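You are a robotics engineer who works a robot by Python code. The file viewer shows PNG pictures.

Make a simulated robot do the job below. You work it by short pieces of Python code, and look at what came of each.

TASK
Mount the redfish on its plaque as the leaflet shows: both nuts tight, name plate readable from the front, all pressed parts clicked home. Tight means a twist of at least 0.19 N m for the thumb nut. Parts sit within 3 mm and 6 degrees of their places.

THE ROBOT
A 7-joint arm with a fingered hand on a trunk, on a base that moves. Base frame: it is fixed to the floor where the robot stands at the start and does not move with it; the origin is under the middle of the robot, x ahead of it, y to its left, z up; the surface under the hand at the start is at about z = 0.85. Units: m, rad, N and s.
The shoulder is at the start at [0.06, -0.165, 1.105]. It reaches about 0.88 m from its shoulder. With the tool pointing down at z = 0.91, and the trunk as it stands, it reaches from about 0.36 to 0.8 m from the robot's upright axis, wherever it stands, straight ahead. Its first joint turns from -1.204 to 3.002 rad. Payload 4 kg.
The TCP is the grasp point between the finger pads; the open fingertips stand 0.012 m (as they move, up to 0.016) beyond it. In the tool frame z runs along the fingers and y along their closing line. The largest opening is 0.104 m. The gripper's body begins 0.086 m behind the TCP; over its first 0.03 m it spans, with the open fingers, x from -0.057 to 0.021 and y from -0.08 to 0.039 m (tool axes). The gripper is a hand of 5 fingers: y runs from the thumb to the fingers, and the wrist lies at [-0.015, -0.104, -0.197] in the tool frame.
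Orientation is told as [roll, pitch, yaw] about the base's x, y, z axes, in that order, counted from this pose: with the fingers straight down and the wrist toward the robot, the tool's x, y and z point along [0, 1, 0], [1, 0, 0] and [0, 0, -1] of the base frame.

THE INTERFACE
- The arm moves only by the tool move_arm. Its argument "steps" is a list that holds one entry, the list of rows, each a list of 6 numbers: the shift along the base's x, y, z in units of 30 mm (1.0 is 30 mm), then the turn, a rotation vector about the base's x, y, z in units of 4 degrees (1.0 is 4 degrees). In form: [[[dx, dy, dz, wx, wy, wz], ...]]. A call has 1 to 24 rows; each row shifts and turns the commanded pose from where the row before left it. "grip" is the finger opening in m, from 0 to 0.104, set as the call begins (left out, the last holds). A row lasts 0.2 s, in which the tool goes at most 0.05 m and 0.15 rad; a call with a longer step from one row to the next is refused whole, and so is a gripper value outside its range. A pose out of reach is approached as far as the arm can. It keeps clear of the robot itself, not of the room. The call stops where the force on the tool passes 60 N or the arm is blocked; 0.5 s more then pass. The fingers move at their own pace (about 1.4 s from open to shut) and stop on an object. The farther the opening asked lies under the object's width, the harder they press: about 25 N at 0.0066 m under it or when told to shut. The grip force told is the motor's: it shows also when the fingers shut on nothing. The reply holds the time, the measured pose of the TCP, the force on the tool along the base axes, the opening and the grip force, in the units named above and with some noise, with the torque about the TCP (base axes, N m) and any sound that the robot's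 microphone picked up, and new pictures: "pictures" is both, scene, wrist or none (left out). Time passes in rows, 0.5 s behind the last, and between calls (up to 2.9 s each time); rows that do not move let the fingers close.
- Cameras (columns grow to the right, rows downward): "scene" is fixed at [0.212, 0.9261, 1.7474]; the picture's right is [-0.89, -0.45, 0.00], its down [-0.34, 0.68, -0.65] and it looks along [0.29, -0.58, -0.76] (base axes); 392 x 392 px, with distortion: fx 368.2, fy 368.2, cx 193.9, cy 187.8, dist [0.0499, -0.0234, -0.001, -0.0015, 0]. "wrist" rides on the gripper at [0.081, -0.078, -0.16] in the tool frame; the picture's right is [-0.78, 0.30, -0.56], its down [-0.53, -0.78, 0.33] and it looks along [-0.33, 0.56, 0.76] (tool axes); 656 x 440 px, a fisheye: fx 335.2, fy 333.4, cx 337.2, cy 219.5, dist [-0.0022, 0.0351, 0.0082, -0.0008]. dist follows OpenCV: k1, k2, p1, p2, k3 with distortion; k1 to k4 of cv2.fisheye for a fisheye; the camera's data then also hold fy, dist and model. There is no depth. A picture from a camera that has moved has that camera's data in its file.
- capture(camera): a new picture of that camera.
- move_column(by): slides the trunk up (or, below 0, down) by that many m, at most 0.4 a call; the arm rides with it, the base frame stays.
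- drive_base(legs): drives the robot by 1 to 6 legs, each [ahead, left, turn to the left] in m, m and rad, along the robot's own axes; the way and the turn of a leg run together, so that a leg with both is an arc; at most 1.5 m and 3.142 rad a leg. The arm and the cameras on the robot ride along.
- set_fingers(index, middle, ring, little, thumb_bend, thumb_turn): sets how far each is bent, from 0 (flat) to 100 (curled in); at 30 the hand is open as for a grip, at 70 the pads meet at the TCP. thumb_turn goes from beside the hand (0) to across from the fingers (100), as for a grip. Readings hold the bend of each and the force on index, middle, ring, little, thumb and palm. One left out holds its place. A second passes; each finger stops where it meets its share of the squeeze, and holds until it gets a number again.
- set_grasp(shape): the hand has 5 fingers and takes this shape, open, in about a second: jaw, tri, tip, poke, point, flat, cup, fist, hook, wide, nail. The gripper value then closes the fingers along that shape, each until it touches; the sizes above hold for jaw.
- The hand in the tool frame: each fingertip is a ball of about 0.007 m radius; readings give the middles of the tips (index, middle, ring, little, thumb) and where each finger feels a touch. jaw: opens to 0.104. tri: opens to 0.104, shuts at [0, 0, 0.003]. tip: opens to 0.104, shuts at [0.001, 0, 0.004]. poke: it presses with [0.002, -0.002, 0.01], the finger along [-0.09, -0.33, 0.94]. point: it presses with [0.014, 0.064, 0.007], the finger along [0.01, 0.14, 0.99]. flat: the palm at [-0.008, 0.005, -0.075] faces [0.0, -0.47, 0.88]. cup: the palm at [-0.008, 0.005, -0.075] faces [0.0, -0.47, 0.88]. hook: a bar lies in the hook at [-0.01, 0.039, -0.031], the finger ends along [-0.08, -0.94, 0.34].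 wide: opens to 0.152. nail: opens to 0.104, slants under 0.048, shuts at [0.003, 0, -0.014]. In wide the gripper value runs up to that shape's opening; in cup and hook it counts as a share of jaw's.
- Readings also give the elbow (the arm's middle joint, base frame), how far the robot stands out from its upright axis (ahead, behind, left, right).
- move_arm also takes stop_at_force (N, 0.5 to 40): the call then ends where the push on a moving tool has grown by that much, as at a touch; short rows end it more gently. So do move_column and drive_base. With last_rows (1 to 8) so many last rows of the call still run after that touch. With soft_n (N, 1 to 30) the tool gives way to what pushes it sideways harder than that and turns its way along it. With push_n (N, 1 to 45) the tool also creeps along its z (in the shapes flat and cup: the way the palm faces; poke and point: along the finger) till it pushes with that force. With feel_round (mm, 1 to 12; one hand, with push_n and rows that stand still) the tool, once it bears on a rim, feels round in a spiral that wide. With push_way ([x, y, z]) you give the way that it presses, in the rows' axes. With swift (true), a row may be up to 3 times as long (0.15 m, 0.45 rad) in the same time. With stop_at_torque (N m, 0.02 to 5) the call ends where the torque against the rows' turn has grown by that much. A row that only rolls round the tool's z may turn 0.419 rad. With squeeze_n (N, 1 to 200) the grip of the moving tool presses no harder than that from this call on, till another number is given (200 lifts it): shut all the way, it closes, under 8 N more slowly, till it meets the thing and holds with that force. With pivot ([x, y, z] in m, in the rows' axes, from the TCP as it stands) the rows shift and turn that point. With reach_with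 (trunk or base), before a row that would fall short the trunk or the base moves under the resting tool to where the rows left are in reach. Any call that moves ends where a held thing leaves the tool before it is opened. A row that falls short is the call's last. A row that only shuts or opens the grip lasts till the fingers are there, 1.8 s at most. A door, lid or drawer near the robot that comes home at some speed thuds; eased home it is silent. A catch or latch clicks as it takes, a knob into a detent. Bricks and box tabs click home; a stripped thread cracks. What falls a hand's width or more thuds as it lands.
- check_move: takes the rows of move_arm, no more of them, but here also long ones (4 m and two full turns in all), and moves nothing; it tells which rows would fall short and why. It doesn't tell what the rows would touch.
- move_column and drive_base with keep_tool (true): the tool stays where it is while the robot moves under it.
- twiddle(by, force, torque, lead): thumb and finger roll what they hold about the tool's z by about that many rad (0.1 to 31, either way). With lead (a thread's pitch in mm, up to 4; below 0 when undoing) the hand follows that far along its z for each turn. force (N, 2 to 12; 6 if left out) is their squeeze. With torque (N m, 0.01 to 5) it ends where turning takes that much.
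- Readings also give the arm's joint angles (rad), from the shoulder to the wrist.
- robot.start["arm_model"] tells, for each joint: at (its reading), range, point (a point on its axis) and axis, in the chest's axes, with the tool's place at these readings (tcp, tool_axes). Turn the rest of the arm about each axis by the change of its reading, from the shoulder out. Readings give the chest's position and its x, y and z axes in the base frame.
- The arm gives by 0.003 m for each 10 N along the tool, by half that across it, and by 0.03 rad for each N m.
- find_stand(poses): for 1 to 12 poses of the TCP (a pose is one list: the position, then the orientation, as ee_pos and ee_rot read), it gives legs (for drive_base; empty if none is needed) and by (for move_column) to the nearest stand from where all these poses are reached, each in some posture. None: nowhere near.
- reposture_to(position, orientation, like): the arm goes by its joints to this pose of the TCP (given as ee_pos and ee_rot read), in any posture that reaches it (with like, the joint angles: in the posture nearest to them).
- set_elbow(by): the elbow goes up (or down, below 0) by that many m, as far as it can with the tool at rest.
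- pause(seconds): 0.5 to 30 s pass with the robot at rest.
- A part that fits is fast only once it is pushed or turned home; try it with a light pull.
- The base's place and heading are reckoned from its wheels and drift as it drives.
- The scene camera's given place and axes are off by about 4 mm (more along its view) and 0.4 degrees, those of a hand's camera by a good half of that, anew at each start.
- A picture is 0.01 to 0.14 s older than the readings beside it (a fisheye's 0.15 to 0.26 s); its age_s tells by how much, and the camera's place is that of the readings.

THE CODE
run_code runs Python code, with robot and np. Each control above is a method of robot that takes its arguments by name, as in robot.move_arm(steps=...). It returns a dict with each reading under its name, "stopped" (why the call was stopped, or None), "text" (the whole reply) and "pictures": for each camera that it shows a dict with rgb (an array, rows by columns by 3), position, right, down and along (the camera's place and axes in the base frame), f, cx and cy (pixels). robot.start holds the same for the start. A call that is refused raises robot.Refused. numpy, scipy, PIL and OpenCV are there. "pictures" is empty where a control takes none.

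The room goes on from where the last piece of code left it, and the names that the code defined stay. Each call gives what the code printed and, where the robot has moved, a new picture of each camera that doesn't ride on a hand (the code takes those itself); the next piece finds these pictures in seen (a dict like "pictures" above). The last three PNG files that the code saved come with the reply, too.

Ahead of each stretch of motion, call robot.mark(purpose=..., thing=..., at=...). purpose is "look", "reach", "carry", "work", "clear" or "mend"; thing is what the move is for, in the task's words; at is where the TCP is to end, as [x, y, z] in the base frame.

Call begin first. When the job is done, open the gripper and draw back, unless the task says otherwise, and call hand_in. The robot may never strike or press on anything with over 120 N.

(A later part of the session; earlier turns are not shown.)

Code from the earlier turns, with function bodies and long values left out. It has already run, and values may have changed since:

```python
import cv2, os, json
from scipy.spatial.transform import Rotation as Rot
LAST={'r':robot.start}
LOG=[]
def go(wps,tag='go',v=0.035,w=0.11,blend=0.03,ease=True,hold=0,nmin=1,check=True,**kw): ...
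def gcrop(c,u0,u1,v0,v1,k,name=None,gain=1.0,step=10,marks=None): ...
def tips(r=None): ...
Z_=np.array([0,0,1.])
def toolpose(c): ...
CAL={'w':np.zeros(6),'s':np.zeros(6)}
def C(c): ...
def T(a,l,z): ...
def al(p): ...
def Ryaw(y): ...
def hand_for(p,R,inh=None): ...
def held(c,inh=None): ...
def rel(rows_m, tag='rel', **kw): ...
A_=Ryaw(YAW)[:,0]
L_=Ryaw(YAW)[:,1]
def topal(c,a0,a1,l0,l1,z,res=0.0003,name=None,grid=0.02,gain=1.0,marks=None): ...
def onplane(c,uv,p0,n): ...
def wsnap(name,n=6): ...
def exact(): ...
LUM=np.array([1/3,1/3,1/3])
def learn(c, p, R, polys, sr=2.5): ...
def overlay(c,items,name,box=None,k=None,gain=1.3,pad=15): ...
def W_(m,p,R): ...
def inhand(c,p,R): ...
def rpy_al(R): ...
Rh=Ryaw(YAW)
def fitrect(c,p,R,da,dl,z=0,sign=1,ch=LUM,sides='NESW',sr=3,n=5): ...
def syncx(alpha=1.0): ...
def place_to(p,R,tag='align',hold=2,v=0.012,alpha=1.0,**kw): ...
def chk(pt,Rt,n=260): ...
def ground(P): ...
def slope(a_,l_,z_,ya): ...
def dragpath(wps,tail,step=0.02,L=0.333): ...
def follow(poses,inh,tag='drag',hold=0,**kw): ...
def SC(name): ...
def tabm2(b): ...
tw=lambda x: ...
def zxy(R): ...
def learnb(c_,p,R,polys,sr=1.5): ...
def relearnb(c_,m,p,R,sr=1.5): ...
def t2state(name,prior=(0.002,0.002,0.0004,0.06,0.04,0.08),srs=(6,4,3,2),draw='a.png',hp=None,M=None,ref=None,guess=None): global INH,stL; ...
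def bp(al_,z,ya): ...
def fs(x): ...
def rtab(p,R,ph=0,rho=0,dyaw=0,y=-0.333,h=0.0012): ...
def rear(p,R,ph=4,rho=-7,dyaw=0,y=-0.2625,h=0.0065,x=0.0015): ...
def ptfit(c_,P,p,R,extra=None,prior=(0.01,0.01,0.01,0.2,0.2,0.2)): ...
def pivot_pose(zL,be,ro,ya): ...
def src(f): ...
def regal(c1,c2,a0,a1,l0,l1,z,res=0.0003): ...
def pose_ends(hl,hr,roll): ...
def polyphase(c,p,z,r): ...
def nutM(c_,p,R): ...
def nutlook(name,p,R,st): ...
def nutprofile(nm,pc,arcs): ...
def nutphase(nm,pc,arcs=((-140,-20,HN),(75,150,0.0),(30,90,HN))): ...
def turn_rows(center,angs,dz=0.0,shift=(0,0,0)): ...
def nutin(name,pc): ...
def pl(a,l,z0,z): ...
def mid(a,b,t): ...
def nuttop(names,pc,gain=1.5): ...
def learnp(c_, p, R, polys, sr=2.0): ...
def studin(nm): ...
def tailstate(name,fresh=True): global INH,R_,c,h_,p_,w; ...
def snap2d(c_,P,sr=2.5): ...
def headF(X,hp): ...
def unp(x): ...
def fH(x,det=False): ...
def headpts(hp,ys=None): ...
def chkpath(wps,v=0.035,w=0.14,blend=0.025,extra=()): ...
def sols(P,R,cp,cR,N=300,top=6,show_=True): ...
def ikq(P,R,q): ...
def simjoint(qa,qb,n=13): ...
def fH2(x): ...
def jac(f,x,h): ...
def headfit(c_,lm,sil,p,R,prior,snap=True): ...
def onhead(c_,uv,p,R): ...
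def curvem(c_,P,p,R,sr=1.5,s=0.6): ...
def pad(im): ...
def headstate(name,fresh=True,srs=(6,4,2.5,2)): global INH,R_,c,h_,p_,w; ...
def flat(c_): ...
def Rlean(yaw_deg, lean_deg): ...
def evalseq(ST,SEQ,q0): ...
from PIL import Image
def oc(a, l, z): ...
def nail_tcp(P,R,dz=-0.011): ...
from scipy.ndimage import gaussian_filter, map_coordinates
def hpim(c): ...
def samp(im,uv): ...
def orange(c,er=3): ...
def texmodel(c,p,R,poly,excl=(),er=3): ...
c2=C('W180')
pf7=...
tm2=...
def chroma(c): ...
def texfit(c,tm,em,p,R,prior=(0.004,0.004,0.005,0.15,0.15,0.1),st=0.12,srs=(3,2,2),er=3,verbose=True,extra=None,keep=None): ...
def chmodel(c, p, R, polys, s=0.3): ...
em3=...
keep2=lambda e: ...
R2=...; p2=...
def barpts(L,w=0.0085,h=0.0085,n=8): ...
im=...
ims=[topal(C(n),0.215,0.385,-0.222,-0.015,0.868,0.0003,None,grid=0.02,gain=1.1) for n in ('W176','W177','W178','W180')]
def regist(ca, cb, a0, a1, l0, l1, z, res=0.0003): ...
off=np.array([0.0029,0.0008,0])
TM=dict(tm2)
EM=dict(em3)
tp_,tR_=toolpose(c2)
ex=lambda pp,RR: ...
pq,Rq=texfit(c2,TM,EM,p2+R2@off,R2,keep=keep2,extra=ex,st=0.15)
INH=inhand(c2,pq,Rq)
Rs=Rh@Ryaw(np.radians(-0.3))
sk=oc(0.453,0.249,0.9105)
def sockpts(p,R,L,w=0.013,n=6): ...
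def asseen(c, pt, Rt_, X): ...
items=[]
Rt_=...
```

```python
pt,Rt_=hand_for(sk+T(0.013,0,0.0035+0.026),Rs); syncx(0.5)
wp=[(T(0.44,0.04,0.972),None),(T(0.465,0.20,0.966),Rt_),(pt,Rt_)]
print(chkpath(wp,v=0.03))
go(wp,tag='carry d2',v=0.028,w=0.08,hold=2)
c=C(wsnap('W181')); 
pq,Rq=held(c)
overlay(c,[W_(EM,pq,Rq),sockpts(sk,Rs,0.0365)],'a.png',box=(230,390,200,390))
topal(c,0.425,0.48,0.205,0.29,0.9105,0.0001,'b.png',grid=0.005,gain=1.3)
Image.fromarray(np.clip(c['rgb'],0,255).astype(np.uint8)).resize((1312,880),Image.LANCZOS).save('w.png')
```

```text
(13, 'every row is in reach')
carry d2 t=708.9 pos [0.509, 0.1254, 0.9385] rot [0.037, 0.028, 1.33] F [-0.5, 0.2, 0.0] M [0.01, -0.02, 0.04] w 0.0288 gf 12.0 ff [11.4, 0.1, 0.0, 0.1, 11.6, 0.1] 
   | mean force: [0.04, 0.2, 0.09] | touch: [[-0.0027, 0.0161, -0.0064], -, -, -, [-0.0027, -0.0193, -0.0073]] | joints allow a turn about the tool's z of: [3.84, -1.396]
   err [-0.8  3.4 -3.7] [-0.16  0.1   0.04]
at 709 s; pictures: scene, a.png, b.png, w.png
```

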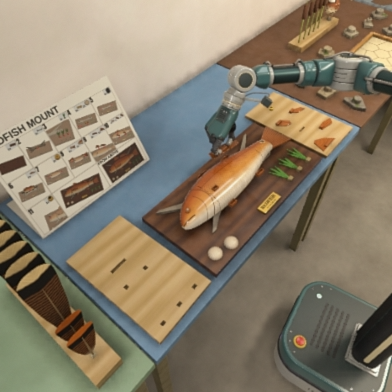

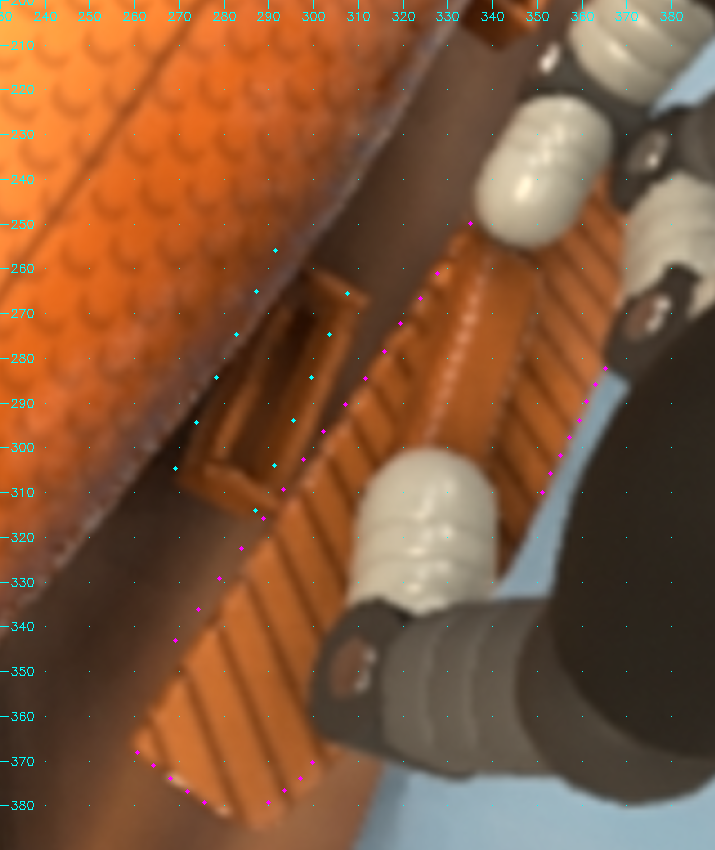

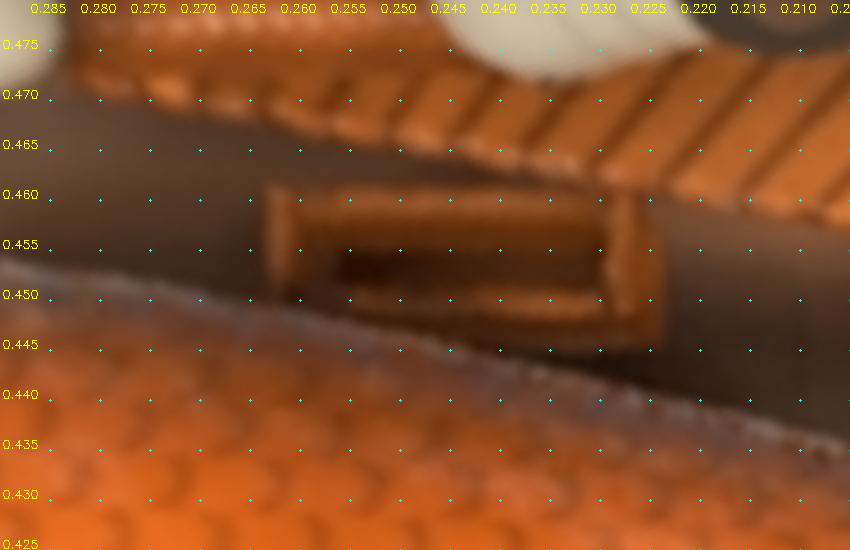

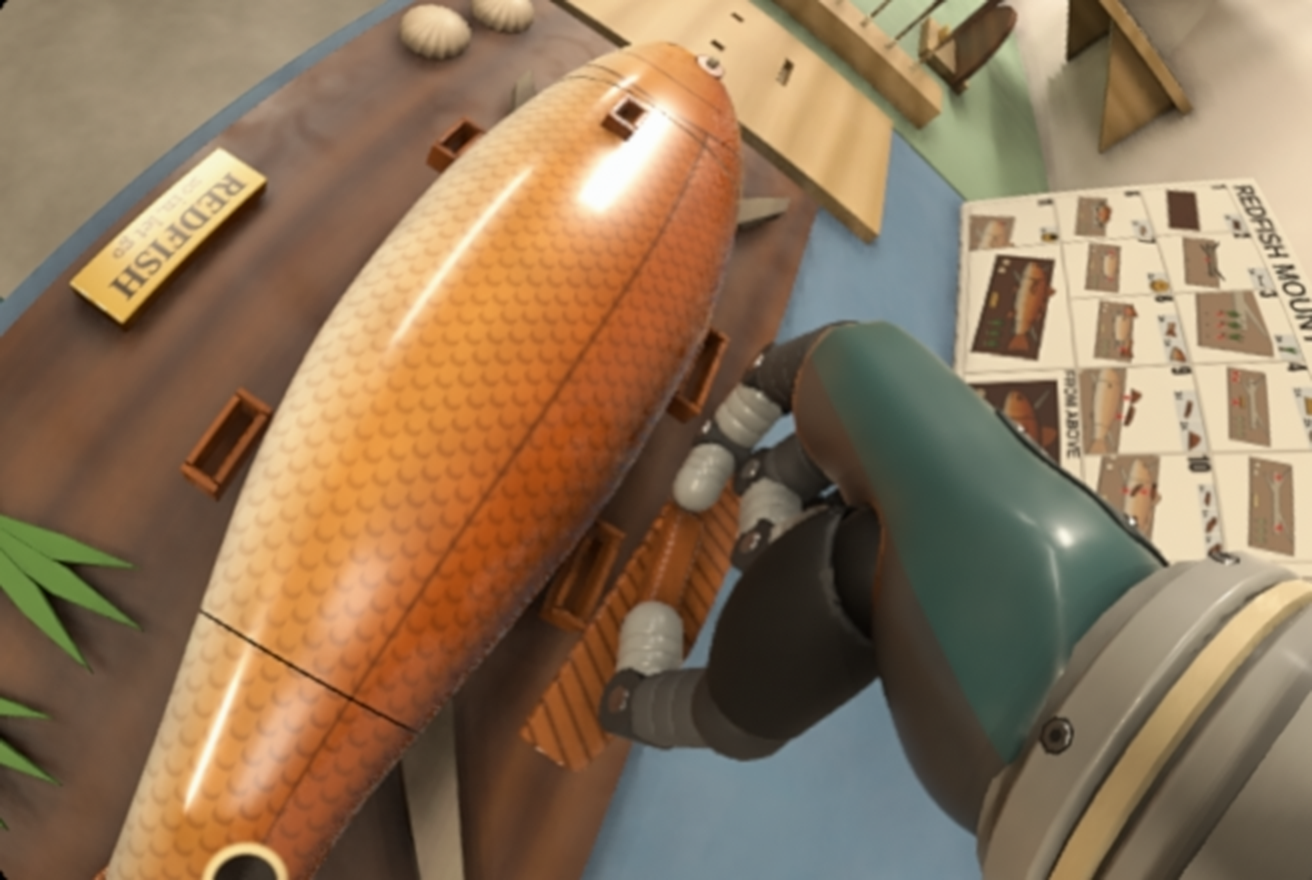

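```python
c3=C('W181')
a_=gcrop(c2,245,380,235,390,5,None,gain=1.3); b_=gcrop(c3,245,380,235,390,5,None,gain=1.3)
Image.fromarray(np.hstack([a_,b_])).save('a.png')
X2=lambda u,z: (lambda p,R:(onplane(c2,u,p+R[:,2]*z,R[:,2])-p)@R)(*held(c2))
pq,Rq=held(c3)
P=[(X2(u,z),v,0.7) for u,z,v in [((255.7,363.3),0,(260,365.5)),((284,383),0,(287.5,385))]]
pq,Rq=ptfit(c3,P,pq,Rq,prior=(0.001,0.001,0.001,0.03,0.1,0.05))
keep3=lambda e:(e[:,1]>256)&~((e[:,0]>362)&(e[:,1]<288))&~((e[:,0]>300)&(e[:,1]>330))
EMx={k:v[16:] for k,v in EM.items()}
for it in range(2):
    pq,Rq=texfit(c3,TM,EMx,pq,Rq,keep=keep3,st=0.12,prior=(0.004,0.004,0.004,0.15,0.3,0.1)); print((inhand(c3,pq,Rq)[0]*1e3).round(1),rpy_al(Rq))
overlay(c3,[W_(EM,pq,Rq),barpts(0.034,w=0.01)@Rq.T+pq],'b.png'); print(LAST['r']['fingertips'][0::4])
```

```text
res [-0.4  0.4  0.2 -0.5  0.5 -0.2  0.2 -0.4  0.7  0.4]
  tex [-0.2 -0.3  0.4] [ 0.5 -3.4  1.1] sd [0.3 0.2 0.5] [0.6 0.6 0.2] edges 9/16 med 0.21 p90 0.56 corr 0.92 n 2200
[-1.  -1.3  1.6] [-0.3  0.5  1.7]
  tex [-0.1 -0.1  0.1] [-0.   0.1 -0. ] sd [0.2 0.1 0.4] [0.5 0.6 0.2] edges 10/16 med 0.21 p90 1.42 corr 0.92 n 2199
[-1.  -1.3  1.4] [-0.4  0.6  1.7]
[[0.0023, 0.0207, -0.0137], [0.0017, -0.0241, -0.0138]]
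at 709 s; pictures: a.png, b.png
```

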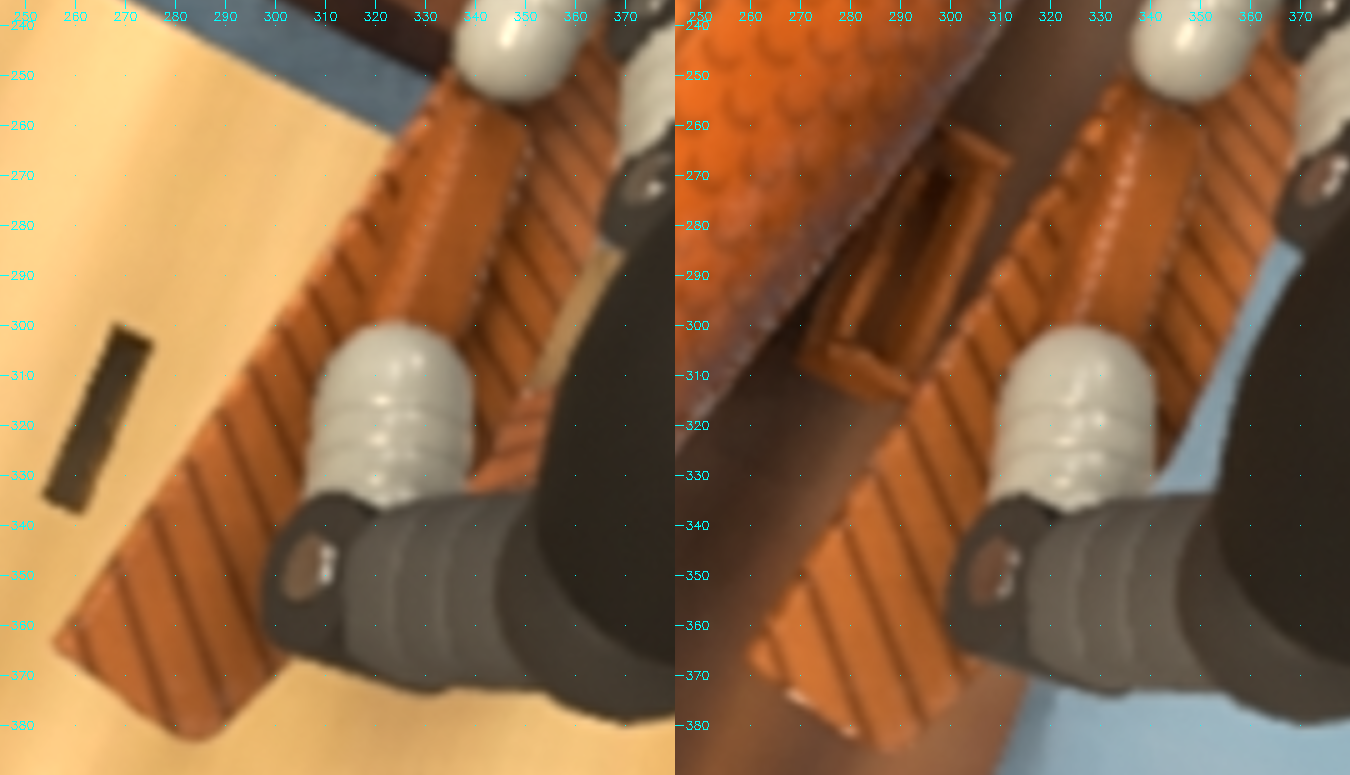

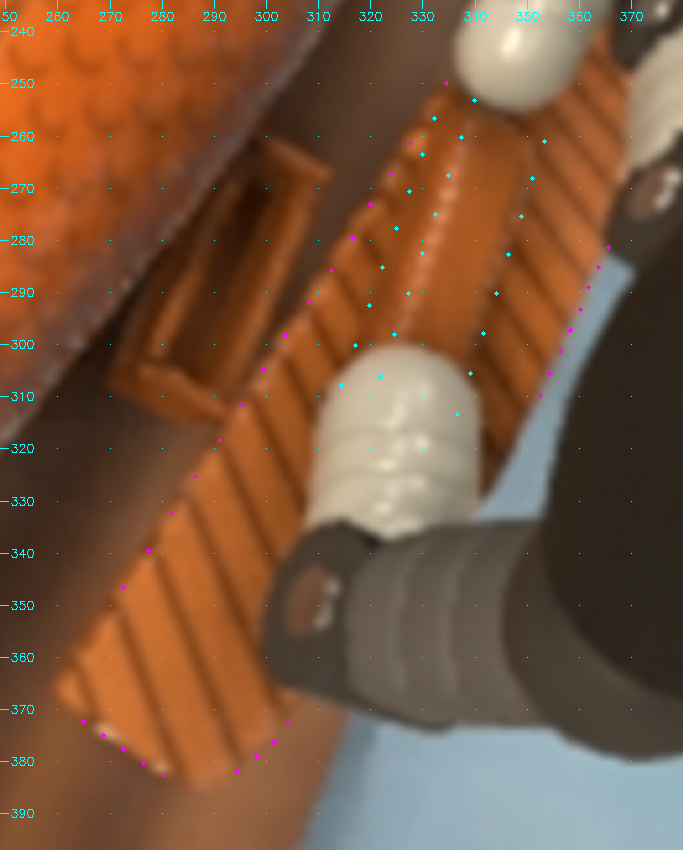

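```python
INH=inhand(c3,pq,Rq)
sk=T(0.4548,0.245,0.9105); Rs=Rh@Ryaw(np.radians(-0.8))
# landmark model of the socket and the dome line, learned here
SM=learn(c3,sk,Rs,[([(297.5,262,0.9105),(310,267,0.9105)],LUM,3),([(283,279,0.9105),(276,301,0.9105)],LUM,5),([(278,280,0.899),(270,305,0.899)],LUM,4),([(271,309,0.899),(286,316,0.899)],LUM,4)],sr=2)
place_to(sk+[0,0,0.004+0.016],Rs,alpha=0.8)
c4=C(wsnap('W182'))
pq,Rq=texfit(c4,TM,EMx,*held(c4),keep=keep3,st=0.12,prior=(0.002,0.002,0.001,0.05,0.1,0.05)); print((inhand(c4,pq,Rq)[0]*1e3).round(1),rpy_al(Rq),al(pq))
overlay(c4,[W_(EM,pq,Rq),sockpts(sk,Rs,0.0365),W_(SM,sk,Rs)],'a.png',box=(240,380,220,390))
ims=[topal(c_,0.425,0.48,0.205,0.29,0.9105,0.0001,None,grid=0.005,gain=1.5) for c_ in (c3,c4)]
Image.fromarray(np.vstack(ims)).save('b.png')
for bx in ((0.325,0.352,0.195,0.25,0.9105),(0.36,0.40,0.22,0.28,0.946)): print(regist(c3,c4,*bx,res=0.0002))
```

```text
align t=709.8 pos [0.4995, 0.1265, 0.9331] rot [0.033, 0.02, 1.284] F [-0.4, 0.4, -0.5] M [0.02, -0.01, 0.03] w 0.0288 gf 11.5 ff [11.4, 0.0, 0.0, 0.0, 11.3, 0.0] 
   | mean force: [0.16, -0.06, -0.29] | touch: [[-0.0027, 0.0167, -0.0068], -, -, -, [-0.0028, -0.0189, -0.0073]] | joints allow a turn about the tool's z of: [3.665, -2.094]
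   err [-1.4  0.5  1.2] [0.12 0.26 0.07]
  tex [-0.  -0.3  0.4] [0.3 0.6 0.3] sd [0.3 0.1 0.5] [0.5 0.5 0.2] edges 9/16 med 0.22 p90 0.80 corr 0.90 n 2169
[-0.9 -1.6  1. ] [ 0.5  0.9 -0.7] [0.4562 0.2444 0.9332]
(array([0.0003, 0.0004]), 0.9339435696601868)
(array([-0.0002,  0.0003]), 0.8296878933906555)
at 710 s; pictures: scene, a.png, b.png
```

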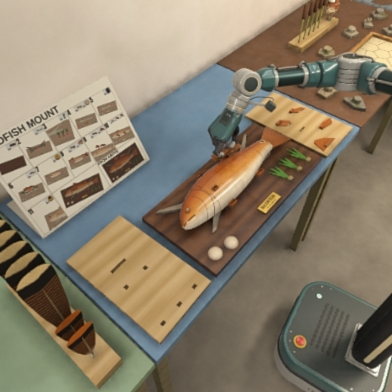

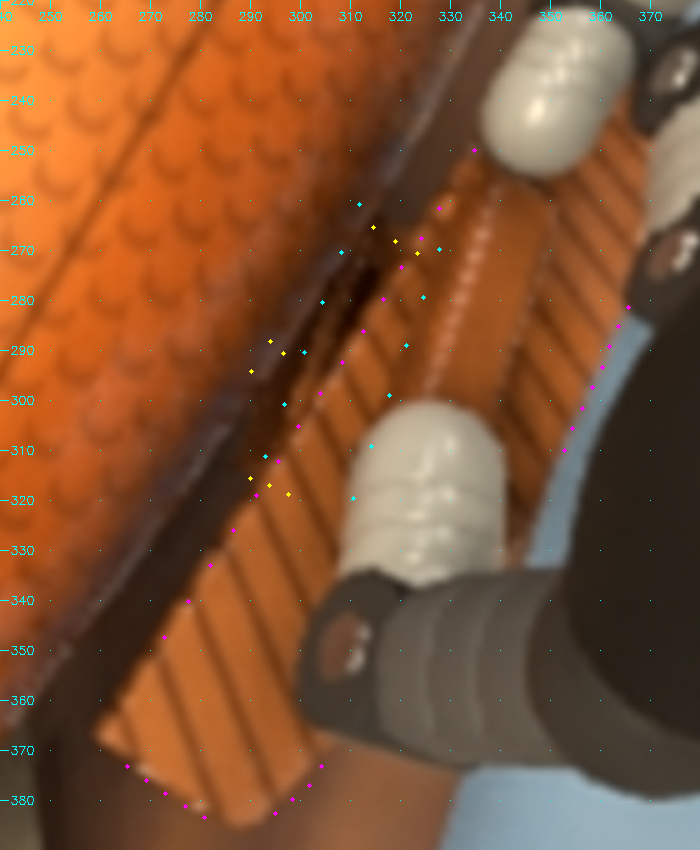

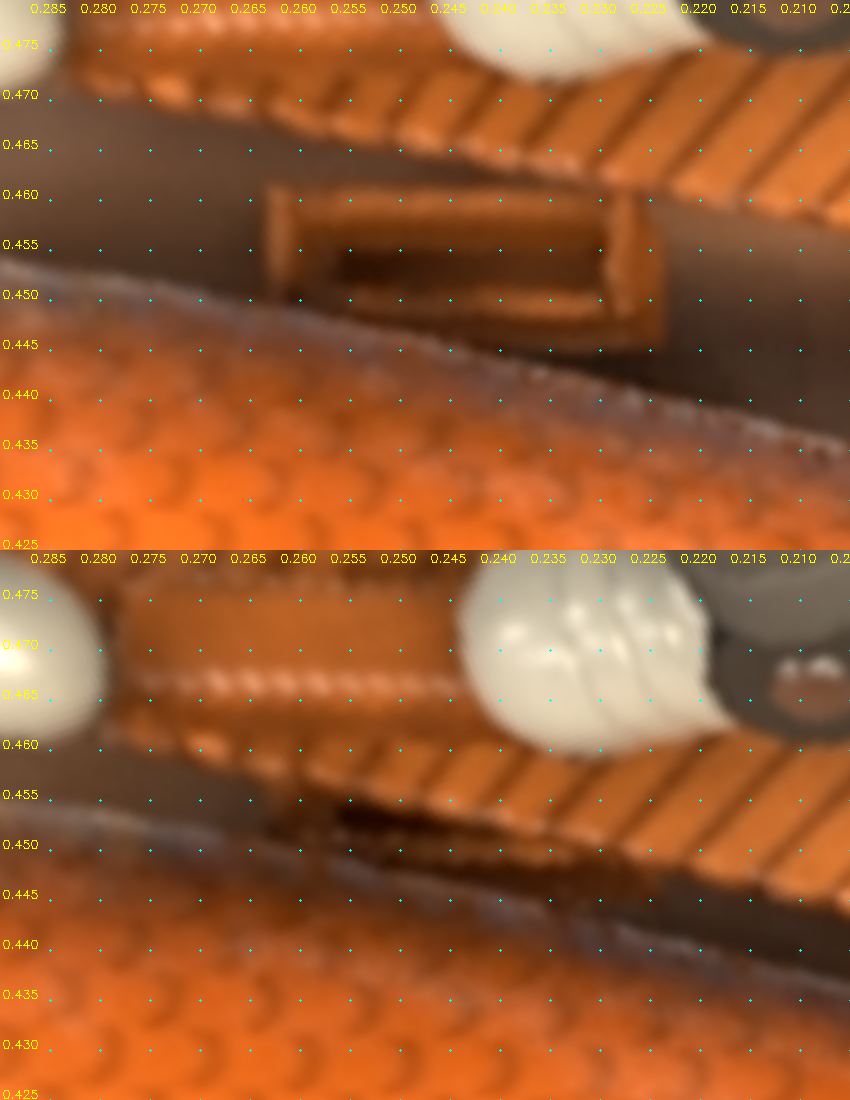

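```python
def finrel(c,pq,sk): return al(pq-sk)*1e3
def sink(dxy,dz,force,nfree=2,zfree=0.004,step=0.003,tag='sink',**kw):
    d=T(dxy[0],dxy[1],-zfree); m=max(1,int(np.ceil((dz-zfree)/step-1e-6)))
    return rel([tuple(d/nfree)]*nfree+[(0,0,-(dz-zfree)/m)]*m,tag=tag,stop_at_force=force,**kw)
robot.mark(purpose='work',thing='long dorsal fin',at=[float(x) for x in sk+[0,0,0.004]])
sk=T(0.455,0.2454,0.9105)
r=sink((-0.0011,0.0008),0.024,4)
c5=C(wsnap('W183'))
pq,Rq=texfit(c5,TM,EMx,*held(c5),keep=keep3,st=0.12,prior=(0.002,0.002,0.003,0.05,0.1,0.05)); print((inhand(c5,pq,Rq)[0]*1e3).round(1),rpy_al(Rq),al(pq))
overlay(c5,[W_(EM,pq,Rq),sockpts(sk,Rs,0.0365)],'a.png',box=(240,380,220,390))
for bx in ((0.325,0.352,0.195,0.25,0.9105),(0.36,0.40,0.22,0.28,0.946)): print(regist(c4,c5,*bx,res=0.0002))
```

```text
sink t=712.3 pos [0.4991, 0.1261, 0.9136] rot [0.033, 0.02, 1.284] F [-0.3, -1.0, -0.6] M [0.04, -0.04, 0.02] w 0.01 gf 12.4 ff [0.1, 0.0, 0.0, 0.1, 0.1, 0.1] STOP:stopped in row 9: the force on the tool changed by as much as was asked; the commanded pose now lies on the row's line, as far along as the tool got
   | joints allow a turn about the tool's z of: [3.665, -2.094] | heard: snap | stopped in row 9: the force on the tool changed by as much as was asked; the commanded pose now lies on the row's line, as far along as the tool got
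  tex [ 2.2  1.5 -3.8] [ 2.5 -0.2  0.5] sd [0.3 0.1 0.5] [0.4 0.8 0.2] edges 11/16 med 0.18 p90 1.67 corr 0.92 n 1598
[-3.2  0.3  5.1] [ 2.6  0.1 -0.5] [0.4583 0.2462 0.91  ]
(array([ 0.0006, -0.0006]), 0.9767357110977173)
(array([ 0.0007, -0.0008]), 0.9761419296264648)
at 712 s; pictures: scene, a.png
```

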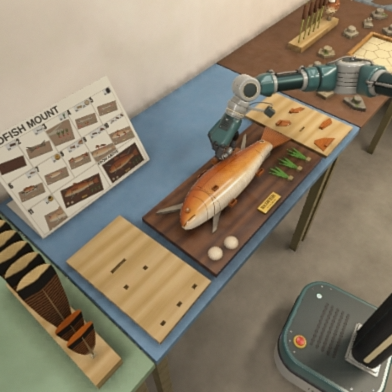

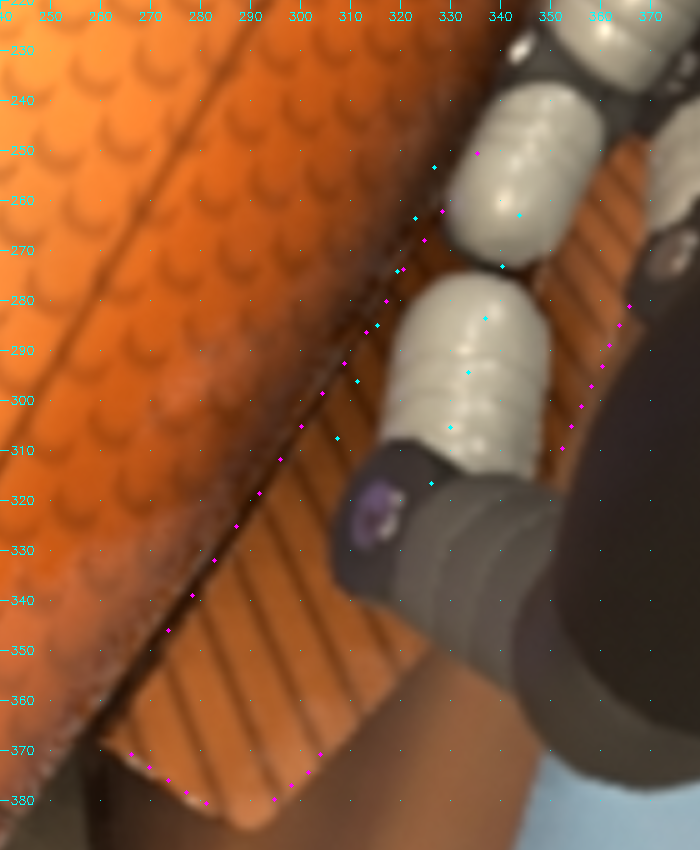

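```python
r=rel([(0,0,-0.0015)]*5,tag='press',stop_at_force=10)
c6=C(wsnap('W184'))
pq2,Rq2=texfit(c6,TM,EMx,pq,Rq,keep=keep3,st=0.12,prior=(0.002,0.002,0.003,0.05,0.1,0.05)); print(rpy_al(Rq2),al(pq2))
for bx in ((0.325,0.352,0.195,0.25,0.9105),(0.36,0.40,0.22,0.28,0.946),(0.435,0.455,0.18,0.21,0.911)): print(regist(c5,c6,*bx,res=0.0002))
overlay(c6,[W_(EM,pq2,Rq2)],'a.png',box=(240,380,220,390)); print(al(exact()[0]))
```

```text
press t=714.1 pos [0.5006, 0.1267, 0.9146] rot [0.031, 0.016, 1.284] F [0.4, 0.5, 1.9] M [0.03, -0.02, -0.04] w 0.0 gf 12.1 ff [0.1, 0.0, 0.0, 0.1, 0.1, 0.1] STOP:stopped in row 5: the force on the tool changed by as much as was asked; the commanded pose now lies on the row's line, as far along as the tool got
   | joints allow a turn about the tool's z of: [3.665, -2.094] | stopped in row 5: the force on the tool changed by as much as was asked; the commanded pose now lies on the row's line, as far along as the tool got
  tex [-0.7  0.2 -0.1] [0.7 1.  0.2] sd [0.3 0.1 0.5] [0.5 0.7 0.2] edges 10/16 med 0.27 p90 1.41 corr 0.92 n 1791
[ 3.3  1.1 -0.2] [0.4576 0.2464 0.9099]
(array([-0.0009, -0.0002]), 0.9761342406272888)
(array([-0.0009,  0.    ]), 0.9889300465583801)
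(array([-0.0008,  0.0002]), 0.9497109055519104)
[0.4532 0.2463 0.9145]
at 714 s; pictures: scene, a.png
```

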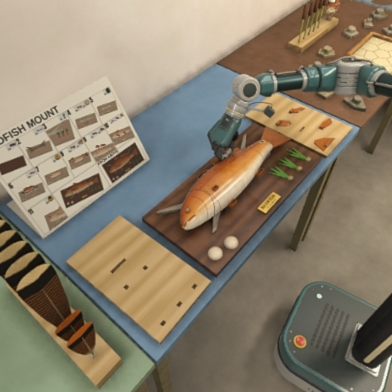

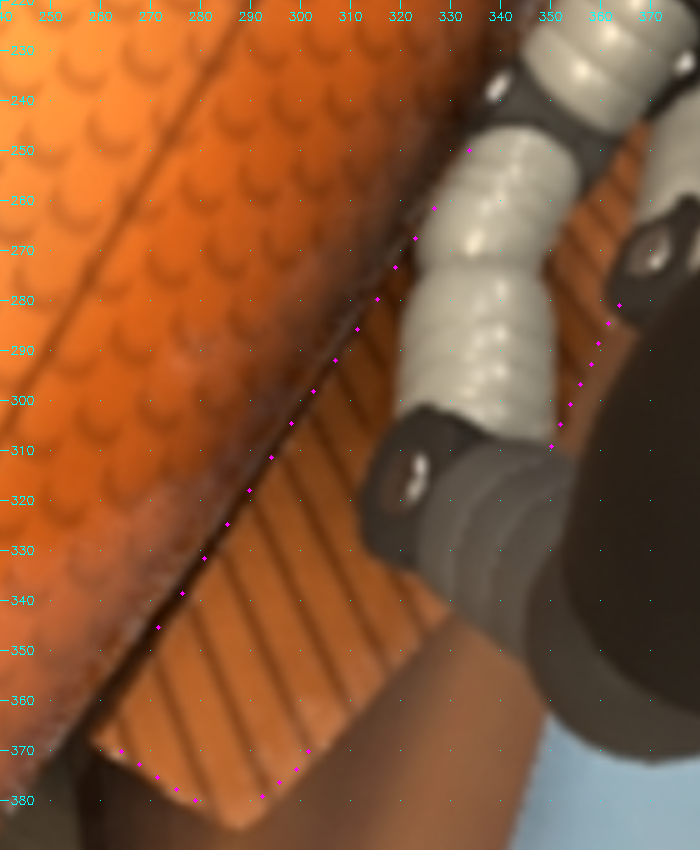

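```python
im=[topal(C(n),0.23,0.265,-0.11,-0.04,0.8765,0.0001,None,grid=0.005,gain=1.4) for n in ('W176','W177','W178','W180')]
Image.fromarray(np.vstack([np.hstack(im[:2]),np.hstack(im[2:])])).save('a.png')
sel=sorted({(round(l[1]['gripper_width'],3),tuple(l[1]['fingertips'][0]),tuple(l[1]['fingertips'][4])) for l in LOG if l[1].get('shape')=='nail' and l[1]['gripper_width']>0.04})
for s_ in sel[::max(1,len(sel)//14)]: print(s_)
```

```text
(0.04, (0.0022, 0.0265, -0.0136), (0.0009, -0.0278, -0.0152))
(0.041, (0.0022, 0.0265, -0.0136), (0.0009, -0.0278, -0.0152))
(0.042, (0.0016, 0.0275, -0.0131), (0.0007, -0.0297, -0.0157))
(0.045, (0.0011, 0.0306, -0.014), (0.0014, -0.0309, -0.0137))
(0.046, (0.0011, 0.0293, -0.013), (0.0, -0.0305, -0.0142))
(0.046, (0.0012, 0.0294, -0.0138), (0.0014, -0.0306, -0.0153))
(0.047, (0.0004, 0.0298, -0.0139), (-0.0001, -0.0319, -0.0137))
(0.047, (0.0011, 0.031, -0.014), (0.0, -0.0308, -0.0142))
(0.047, (0.0011, 0.031, -0.014), (0.0009, -0.0307, -0.0155))
(0.048, (0.0004, 0.0298, -0.0139), (0.001, -0.0308, -0.0142))
(0.05, (0.0007, 0.0307, -0.0128), (0.0, -0.0324, -0.0145))
(0.096, (-0.0001, 0.0539, 0.0041), (0.0001, -0.0591, 0.0022))
(0.102, (0.0012, 0.0576, 0.0032), (-0.0001, -0.0585, 0.0015))
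(0.104, (0.0001, 0.0578, 0.0021), (0.0002, -0.0597, 0.0017))
at 714 s; pictures: a.png
```

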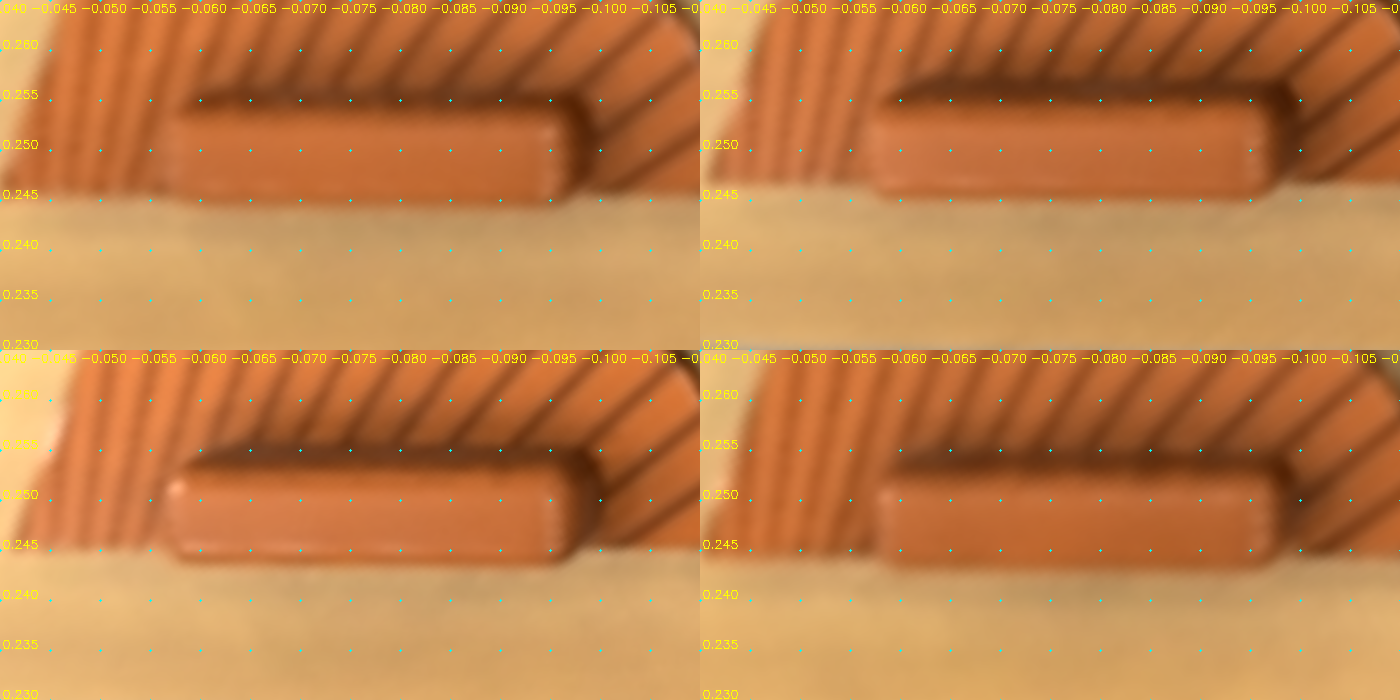

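```python
def pick_tcp(o,R): 
    # o: bar centre on the blade's top
    return np.array(o)-R@np.array([0.0003,-0.0009,-0.0056])
p=syncx(1.0).copy()
robot.mark(purpose='clear',thing='long dorsal fin',at=[float(x) for x in p+[0,0,0.04]])
Rd=Rlean(89.5,2); o1=T(0.2487,-0.0768,0.868); tp=pick_tcp(o1,Rd); print(al(tp))
robot.mark(purpose='reach',thing='triangular dorsal fin',at=[float(x) for x in tp])
wp=[(p+T(0.004,0,0.035),None),(T(0.43,0.14,0.975),None),(T(0.30,-0.045,0.955),Rd),(tp+[0,0,0.045],Rd),(tp+[0,0,0.019],Rd)]
print(chkpath(wp,v=0.035))
go(wp,tag='to d1',v=0.035,w=0.1,hold=2,blend=0.02,grip=0.05)
c=C(wsnap('W185'))
gcrop(c,240,420,190,400,5,'a.png',gain=1.3)
topal(c,0.23,0.30,-0.13,-0.025,0.8765,0.0001,'b.png',grid=0.005,gain=1.3,marks=tips()[[0,4]])
print(al(tips())[[0,4]], al(exact()[0]))
```

```text
[ 0.2488 -0.0759  0.8624]
(15, 'every row is in reach')
to d1 t=717.7 pos [0.2211, -0.1356, 0.8767] rot [0.032, -0.003, 1.309] F [-0.1, 0.0, -0.3] M [0.0, -0.02, 0.03] w 0.0503 gf 0.1 ff [0.0, 0.1, 0.1, 0.0, 0.0, 0.0] 
   | mean force: [0.22, -0.05, -1.05] | joints allow a turn about the tool's z of: [0.698, -2.618]
   err [-1.1 -0.3 -4.7] [ 0.14 -0.21 -0.13]
[[ 0.248  -0.0443  0.8877]
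 [ 0.2467 -0.1094  0.8893]] [ 0.2476 -0.0768  0.8774]
at 718 s; pictures: scene, a.png, b.png
```

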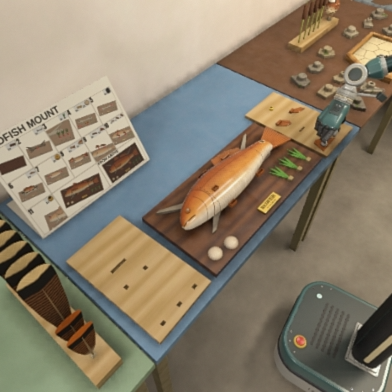

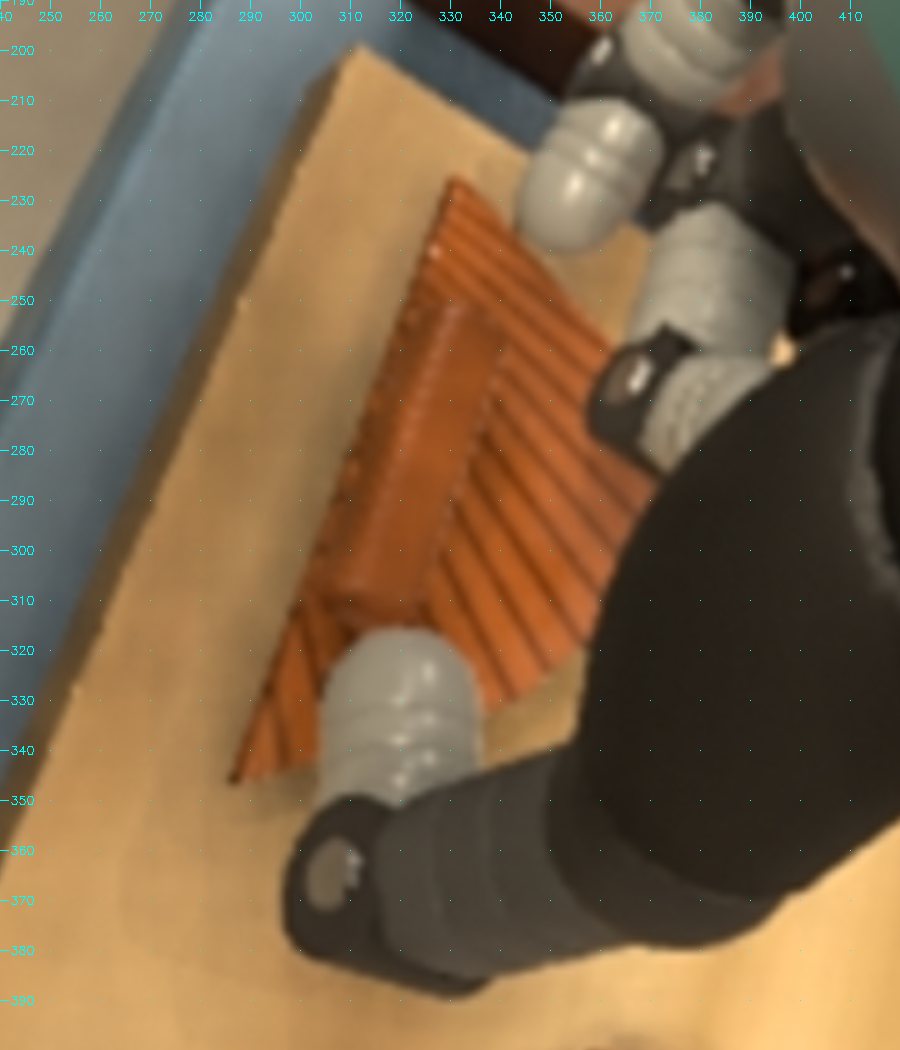

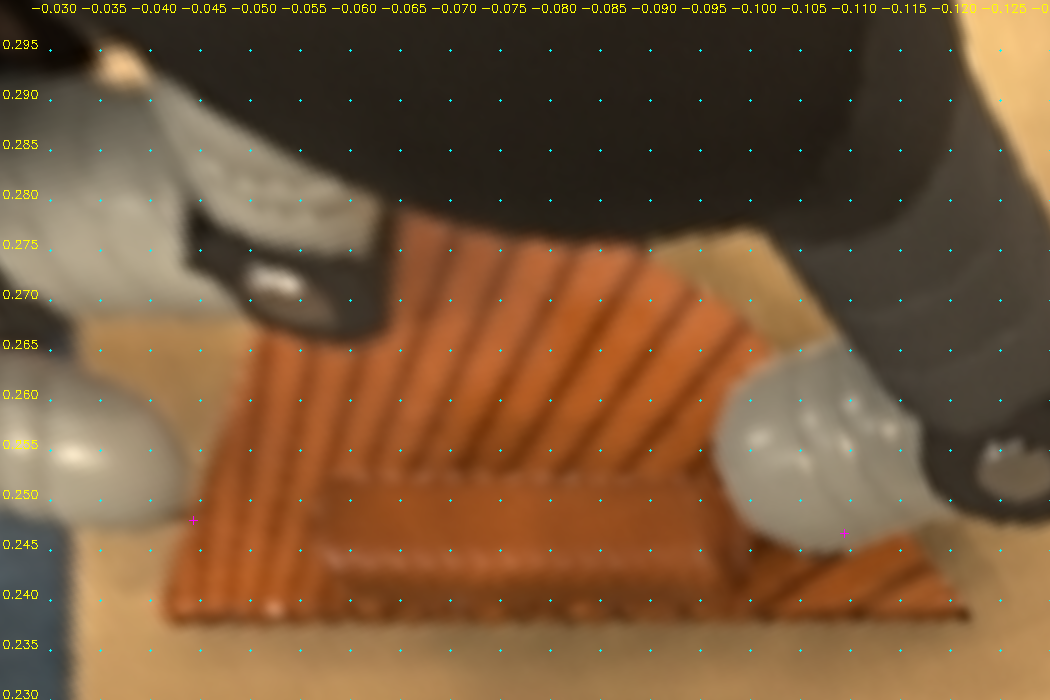

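```python
c=C('W185'); o1=T(0.248,-0.0768,0.868); Ro=Rh@Ryaw(np.radians(0.1))
EM=chmodel(c,o1,Ro,[([(329,229),(288,343)],-0.001,16),([(333,227),(345,240)],0,3),([(346,242),(361,258)],0,3),([(289,346),(302,344)],0,3),([(342,331),(355,321)],0,4)])
TM=texmodel(c,o1,Ro,[(331,226),(287,346),(343,331),(372,300),(372,265)],[[(322,243),(344,252),(326,318),(298,312)]])
overlay(c,[W_(EM,o1,Ro),W_(TM,o1,Ro)[::5],barpts(0.04,w=0.01)@Ro.T+o1],'b.png')
r=sink((0.0005,0.0009),0.02,2,step=0.0035)
if r['stopped']:
    r=rel([[0]*6],tag='pinch',grip=0,squeeze_n=12,push_n=1.5)
c=C(wsnap('W186'))
pq,Rq=texfit(c,TM,EM,o1,Ro,prior=(0.003,0.003,0.0003,0.02,0.02,0.03),srs=(4,3,2)); INH=inhand(c,pq,Rq); print((INH[0]*1e3).round(1),rpy_al(Rq),al(pq))
overlay(c,[W_(EM,pq,Rq),barpts(0.04,w=0.01)@Rq.T+pq],'a.png'); print(LAST['r']['fingertips'][0::4])
```

```text
sink t=719.8 pos [0.2221, -0.1343, 0.8636] rot [0.032, -0.001, 1.309] F [-0.4, 0.5, -0.3] M [-0.01, -0.02, 0.02] w 0.05 gf 0.0 ff [0.0, 0.0, 0.0, 0.0, 0.0, 0.1] STOP:stopped in row 7: the force on the tool changed by as much as was asked; the commanded pose now lies on the row's line, as far along as the tool got
   | joints allow a turn about the tool's z of: [0.524, -2.443] | stopped in row 7: the force on the tool changed by as much as was asked; the commanded pose now lies on the row's line, as far along as the tool got
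pinch t=721.5 pos [0.222, -0.1342, 0.8638] rot [0.032, -0.001, 1.309] F [-0.2, -0.2, 0.9] M [-0.02, -0.04, 0.01] w 0.0365 gf 12.1 ff [9.9, 0.1, 0.0, 0.0, 11.0, 0.0] 
   | touch: [[-0.0012, 0.0198, -0.0099], -, -, -, [-0.0005, -0.0217, -0.0096]] | joints allow a turn about the tool's z of: [0.524, -2.443]
  tex [-0.1  0.7 -0.2] [-0.5  1.4  0.4] sd [0.1 0.1 0.3] [0.3 0.4 0.2] edges 25/29 med 0.22 p90 0.44 corr 0.91 n 1059
[ 3.2 -0.5 -1.9] [-0.5  1.4  0.5] [ 0.2479 -0.0761  0.8678]
[[0.0019, 0.0247, -0.014], [0.0009, -0.0277, -0.0158]]
at 722 s; pictures: scene, b.png, a.png
```

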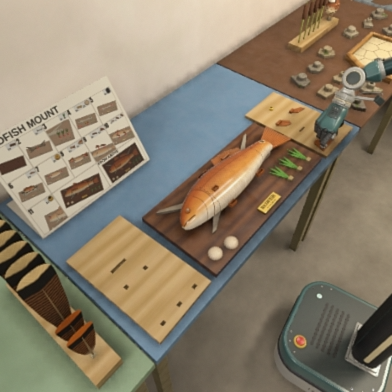

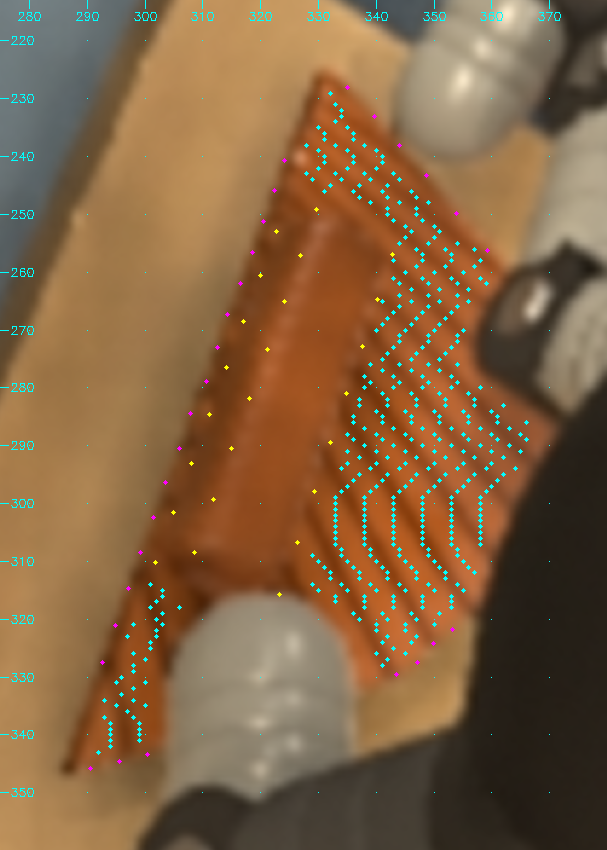

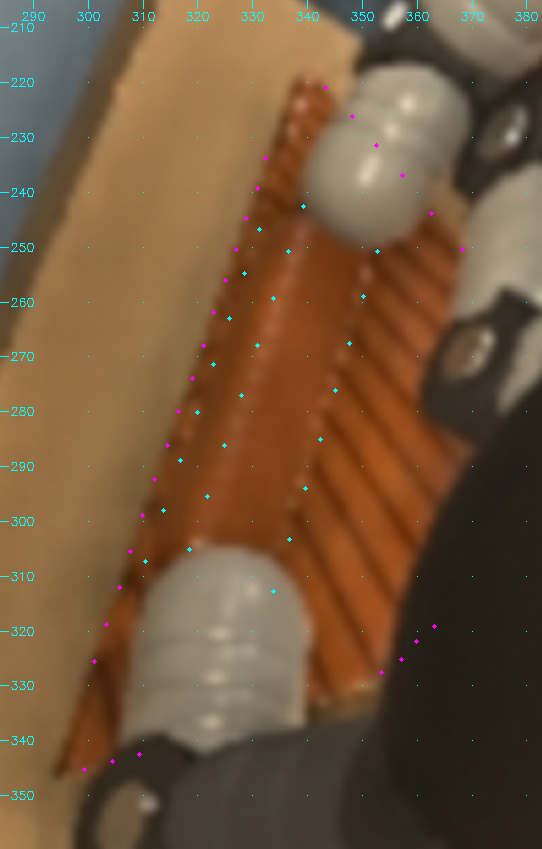

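```python
robot.mark(purpose='carry',thing='triangular dorsal fin',at=[float(x) for x in T(0.466,0.344,0.91)])
syncx(0.5)
r=rel([(0,0,0.003),(0,0,0.006),(0,0,0.008),(0,0,0.012)]+[tuple(0.003*A_+0.002*L_+0.02*Z_),tuple(0.006*A_+0.006*L_+0.022*Z_),tuple(0.006*A_+0.008*L_+0.014*Z_),(0,0,0)],tag='lift')
c=C(wsnap('W187'))
a_=gcrop(C('W186'),250,400,200,370,4.7,None,gain=1.3); b_=gcrop(c,250,400,200,370,4.7,None,gain=1.3)
Image.fromarray(np.hstack([a_,b_])).save('a.png')
topal(c,0.215,0.28,-0.115,-0.035,0.864,0.0001,'b.png',grid=0.005,gain=1.2)
print(LAST['r']['fingertips'][0::4])
```

```text
lift t=723.4 pos [0.2396, -0.1221, 0.9468] rot [0.032, -0.003, 1.309] F [0.1, 0.2, -0.1] M [0.03, -0.03, -0.01] w 0.0359 gf 11.9 ff [9.3, 0.0, 0.0, 0.1, 9.6, 0.0] 
   | touch: [[-0.0002, 0.0196, -0.0088], -, -, -, [-0.0002, -0.0221, -0.0082]] | joints allow a turn about the tool's z of: [0.698, -2.618]
[[0.0019, 0.0247, -0.014], [0.0012, -0.0271, -0.0144]]
at 723 s; pictures: scene, a.png, b.png
```

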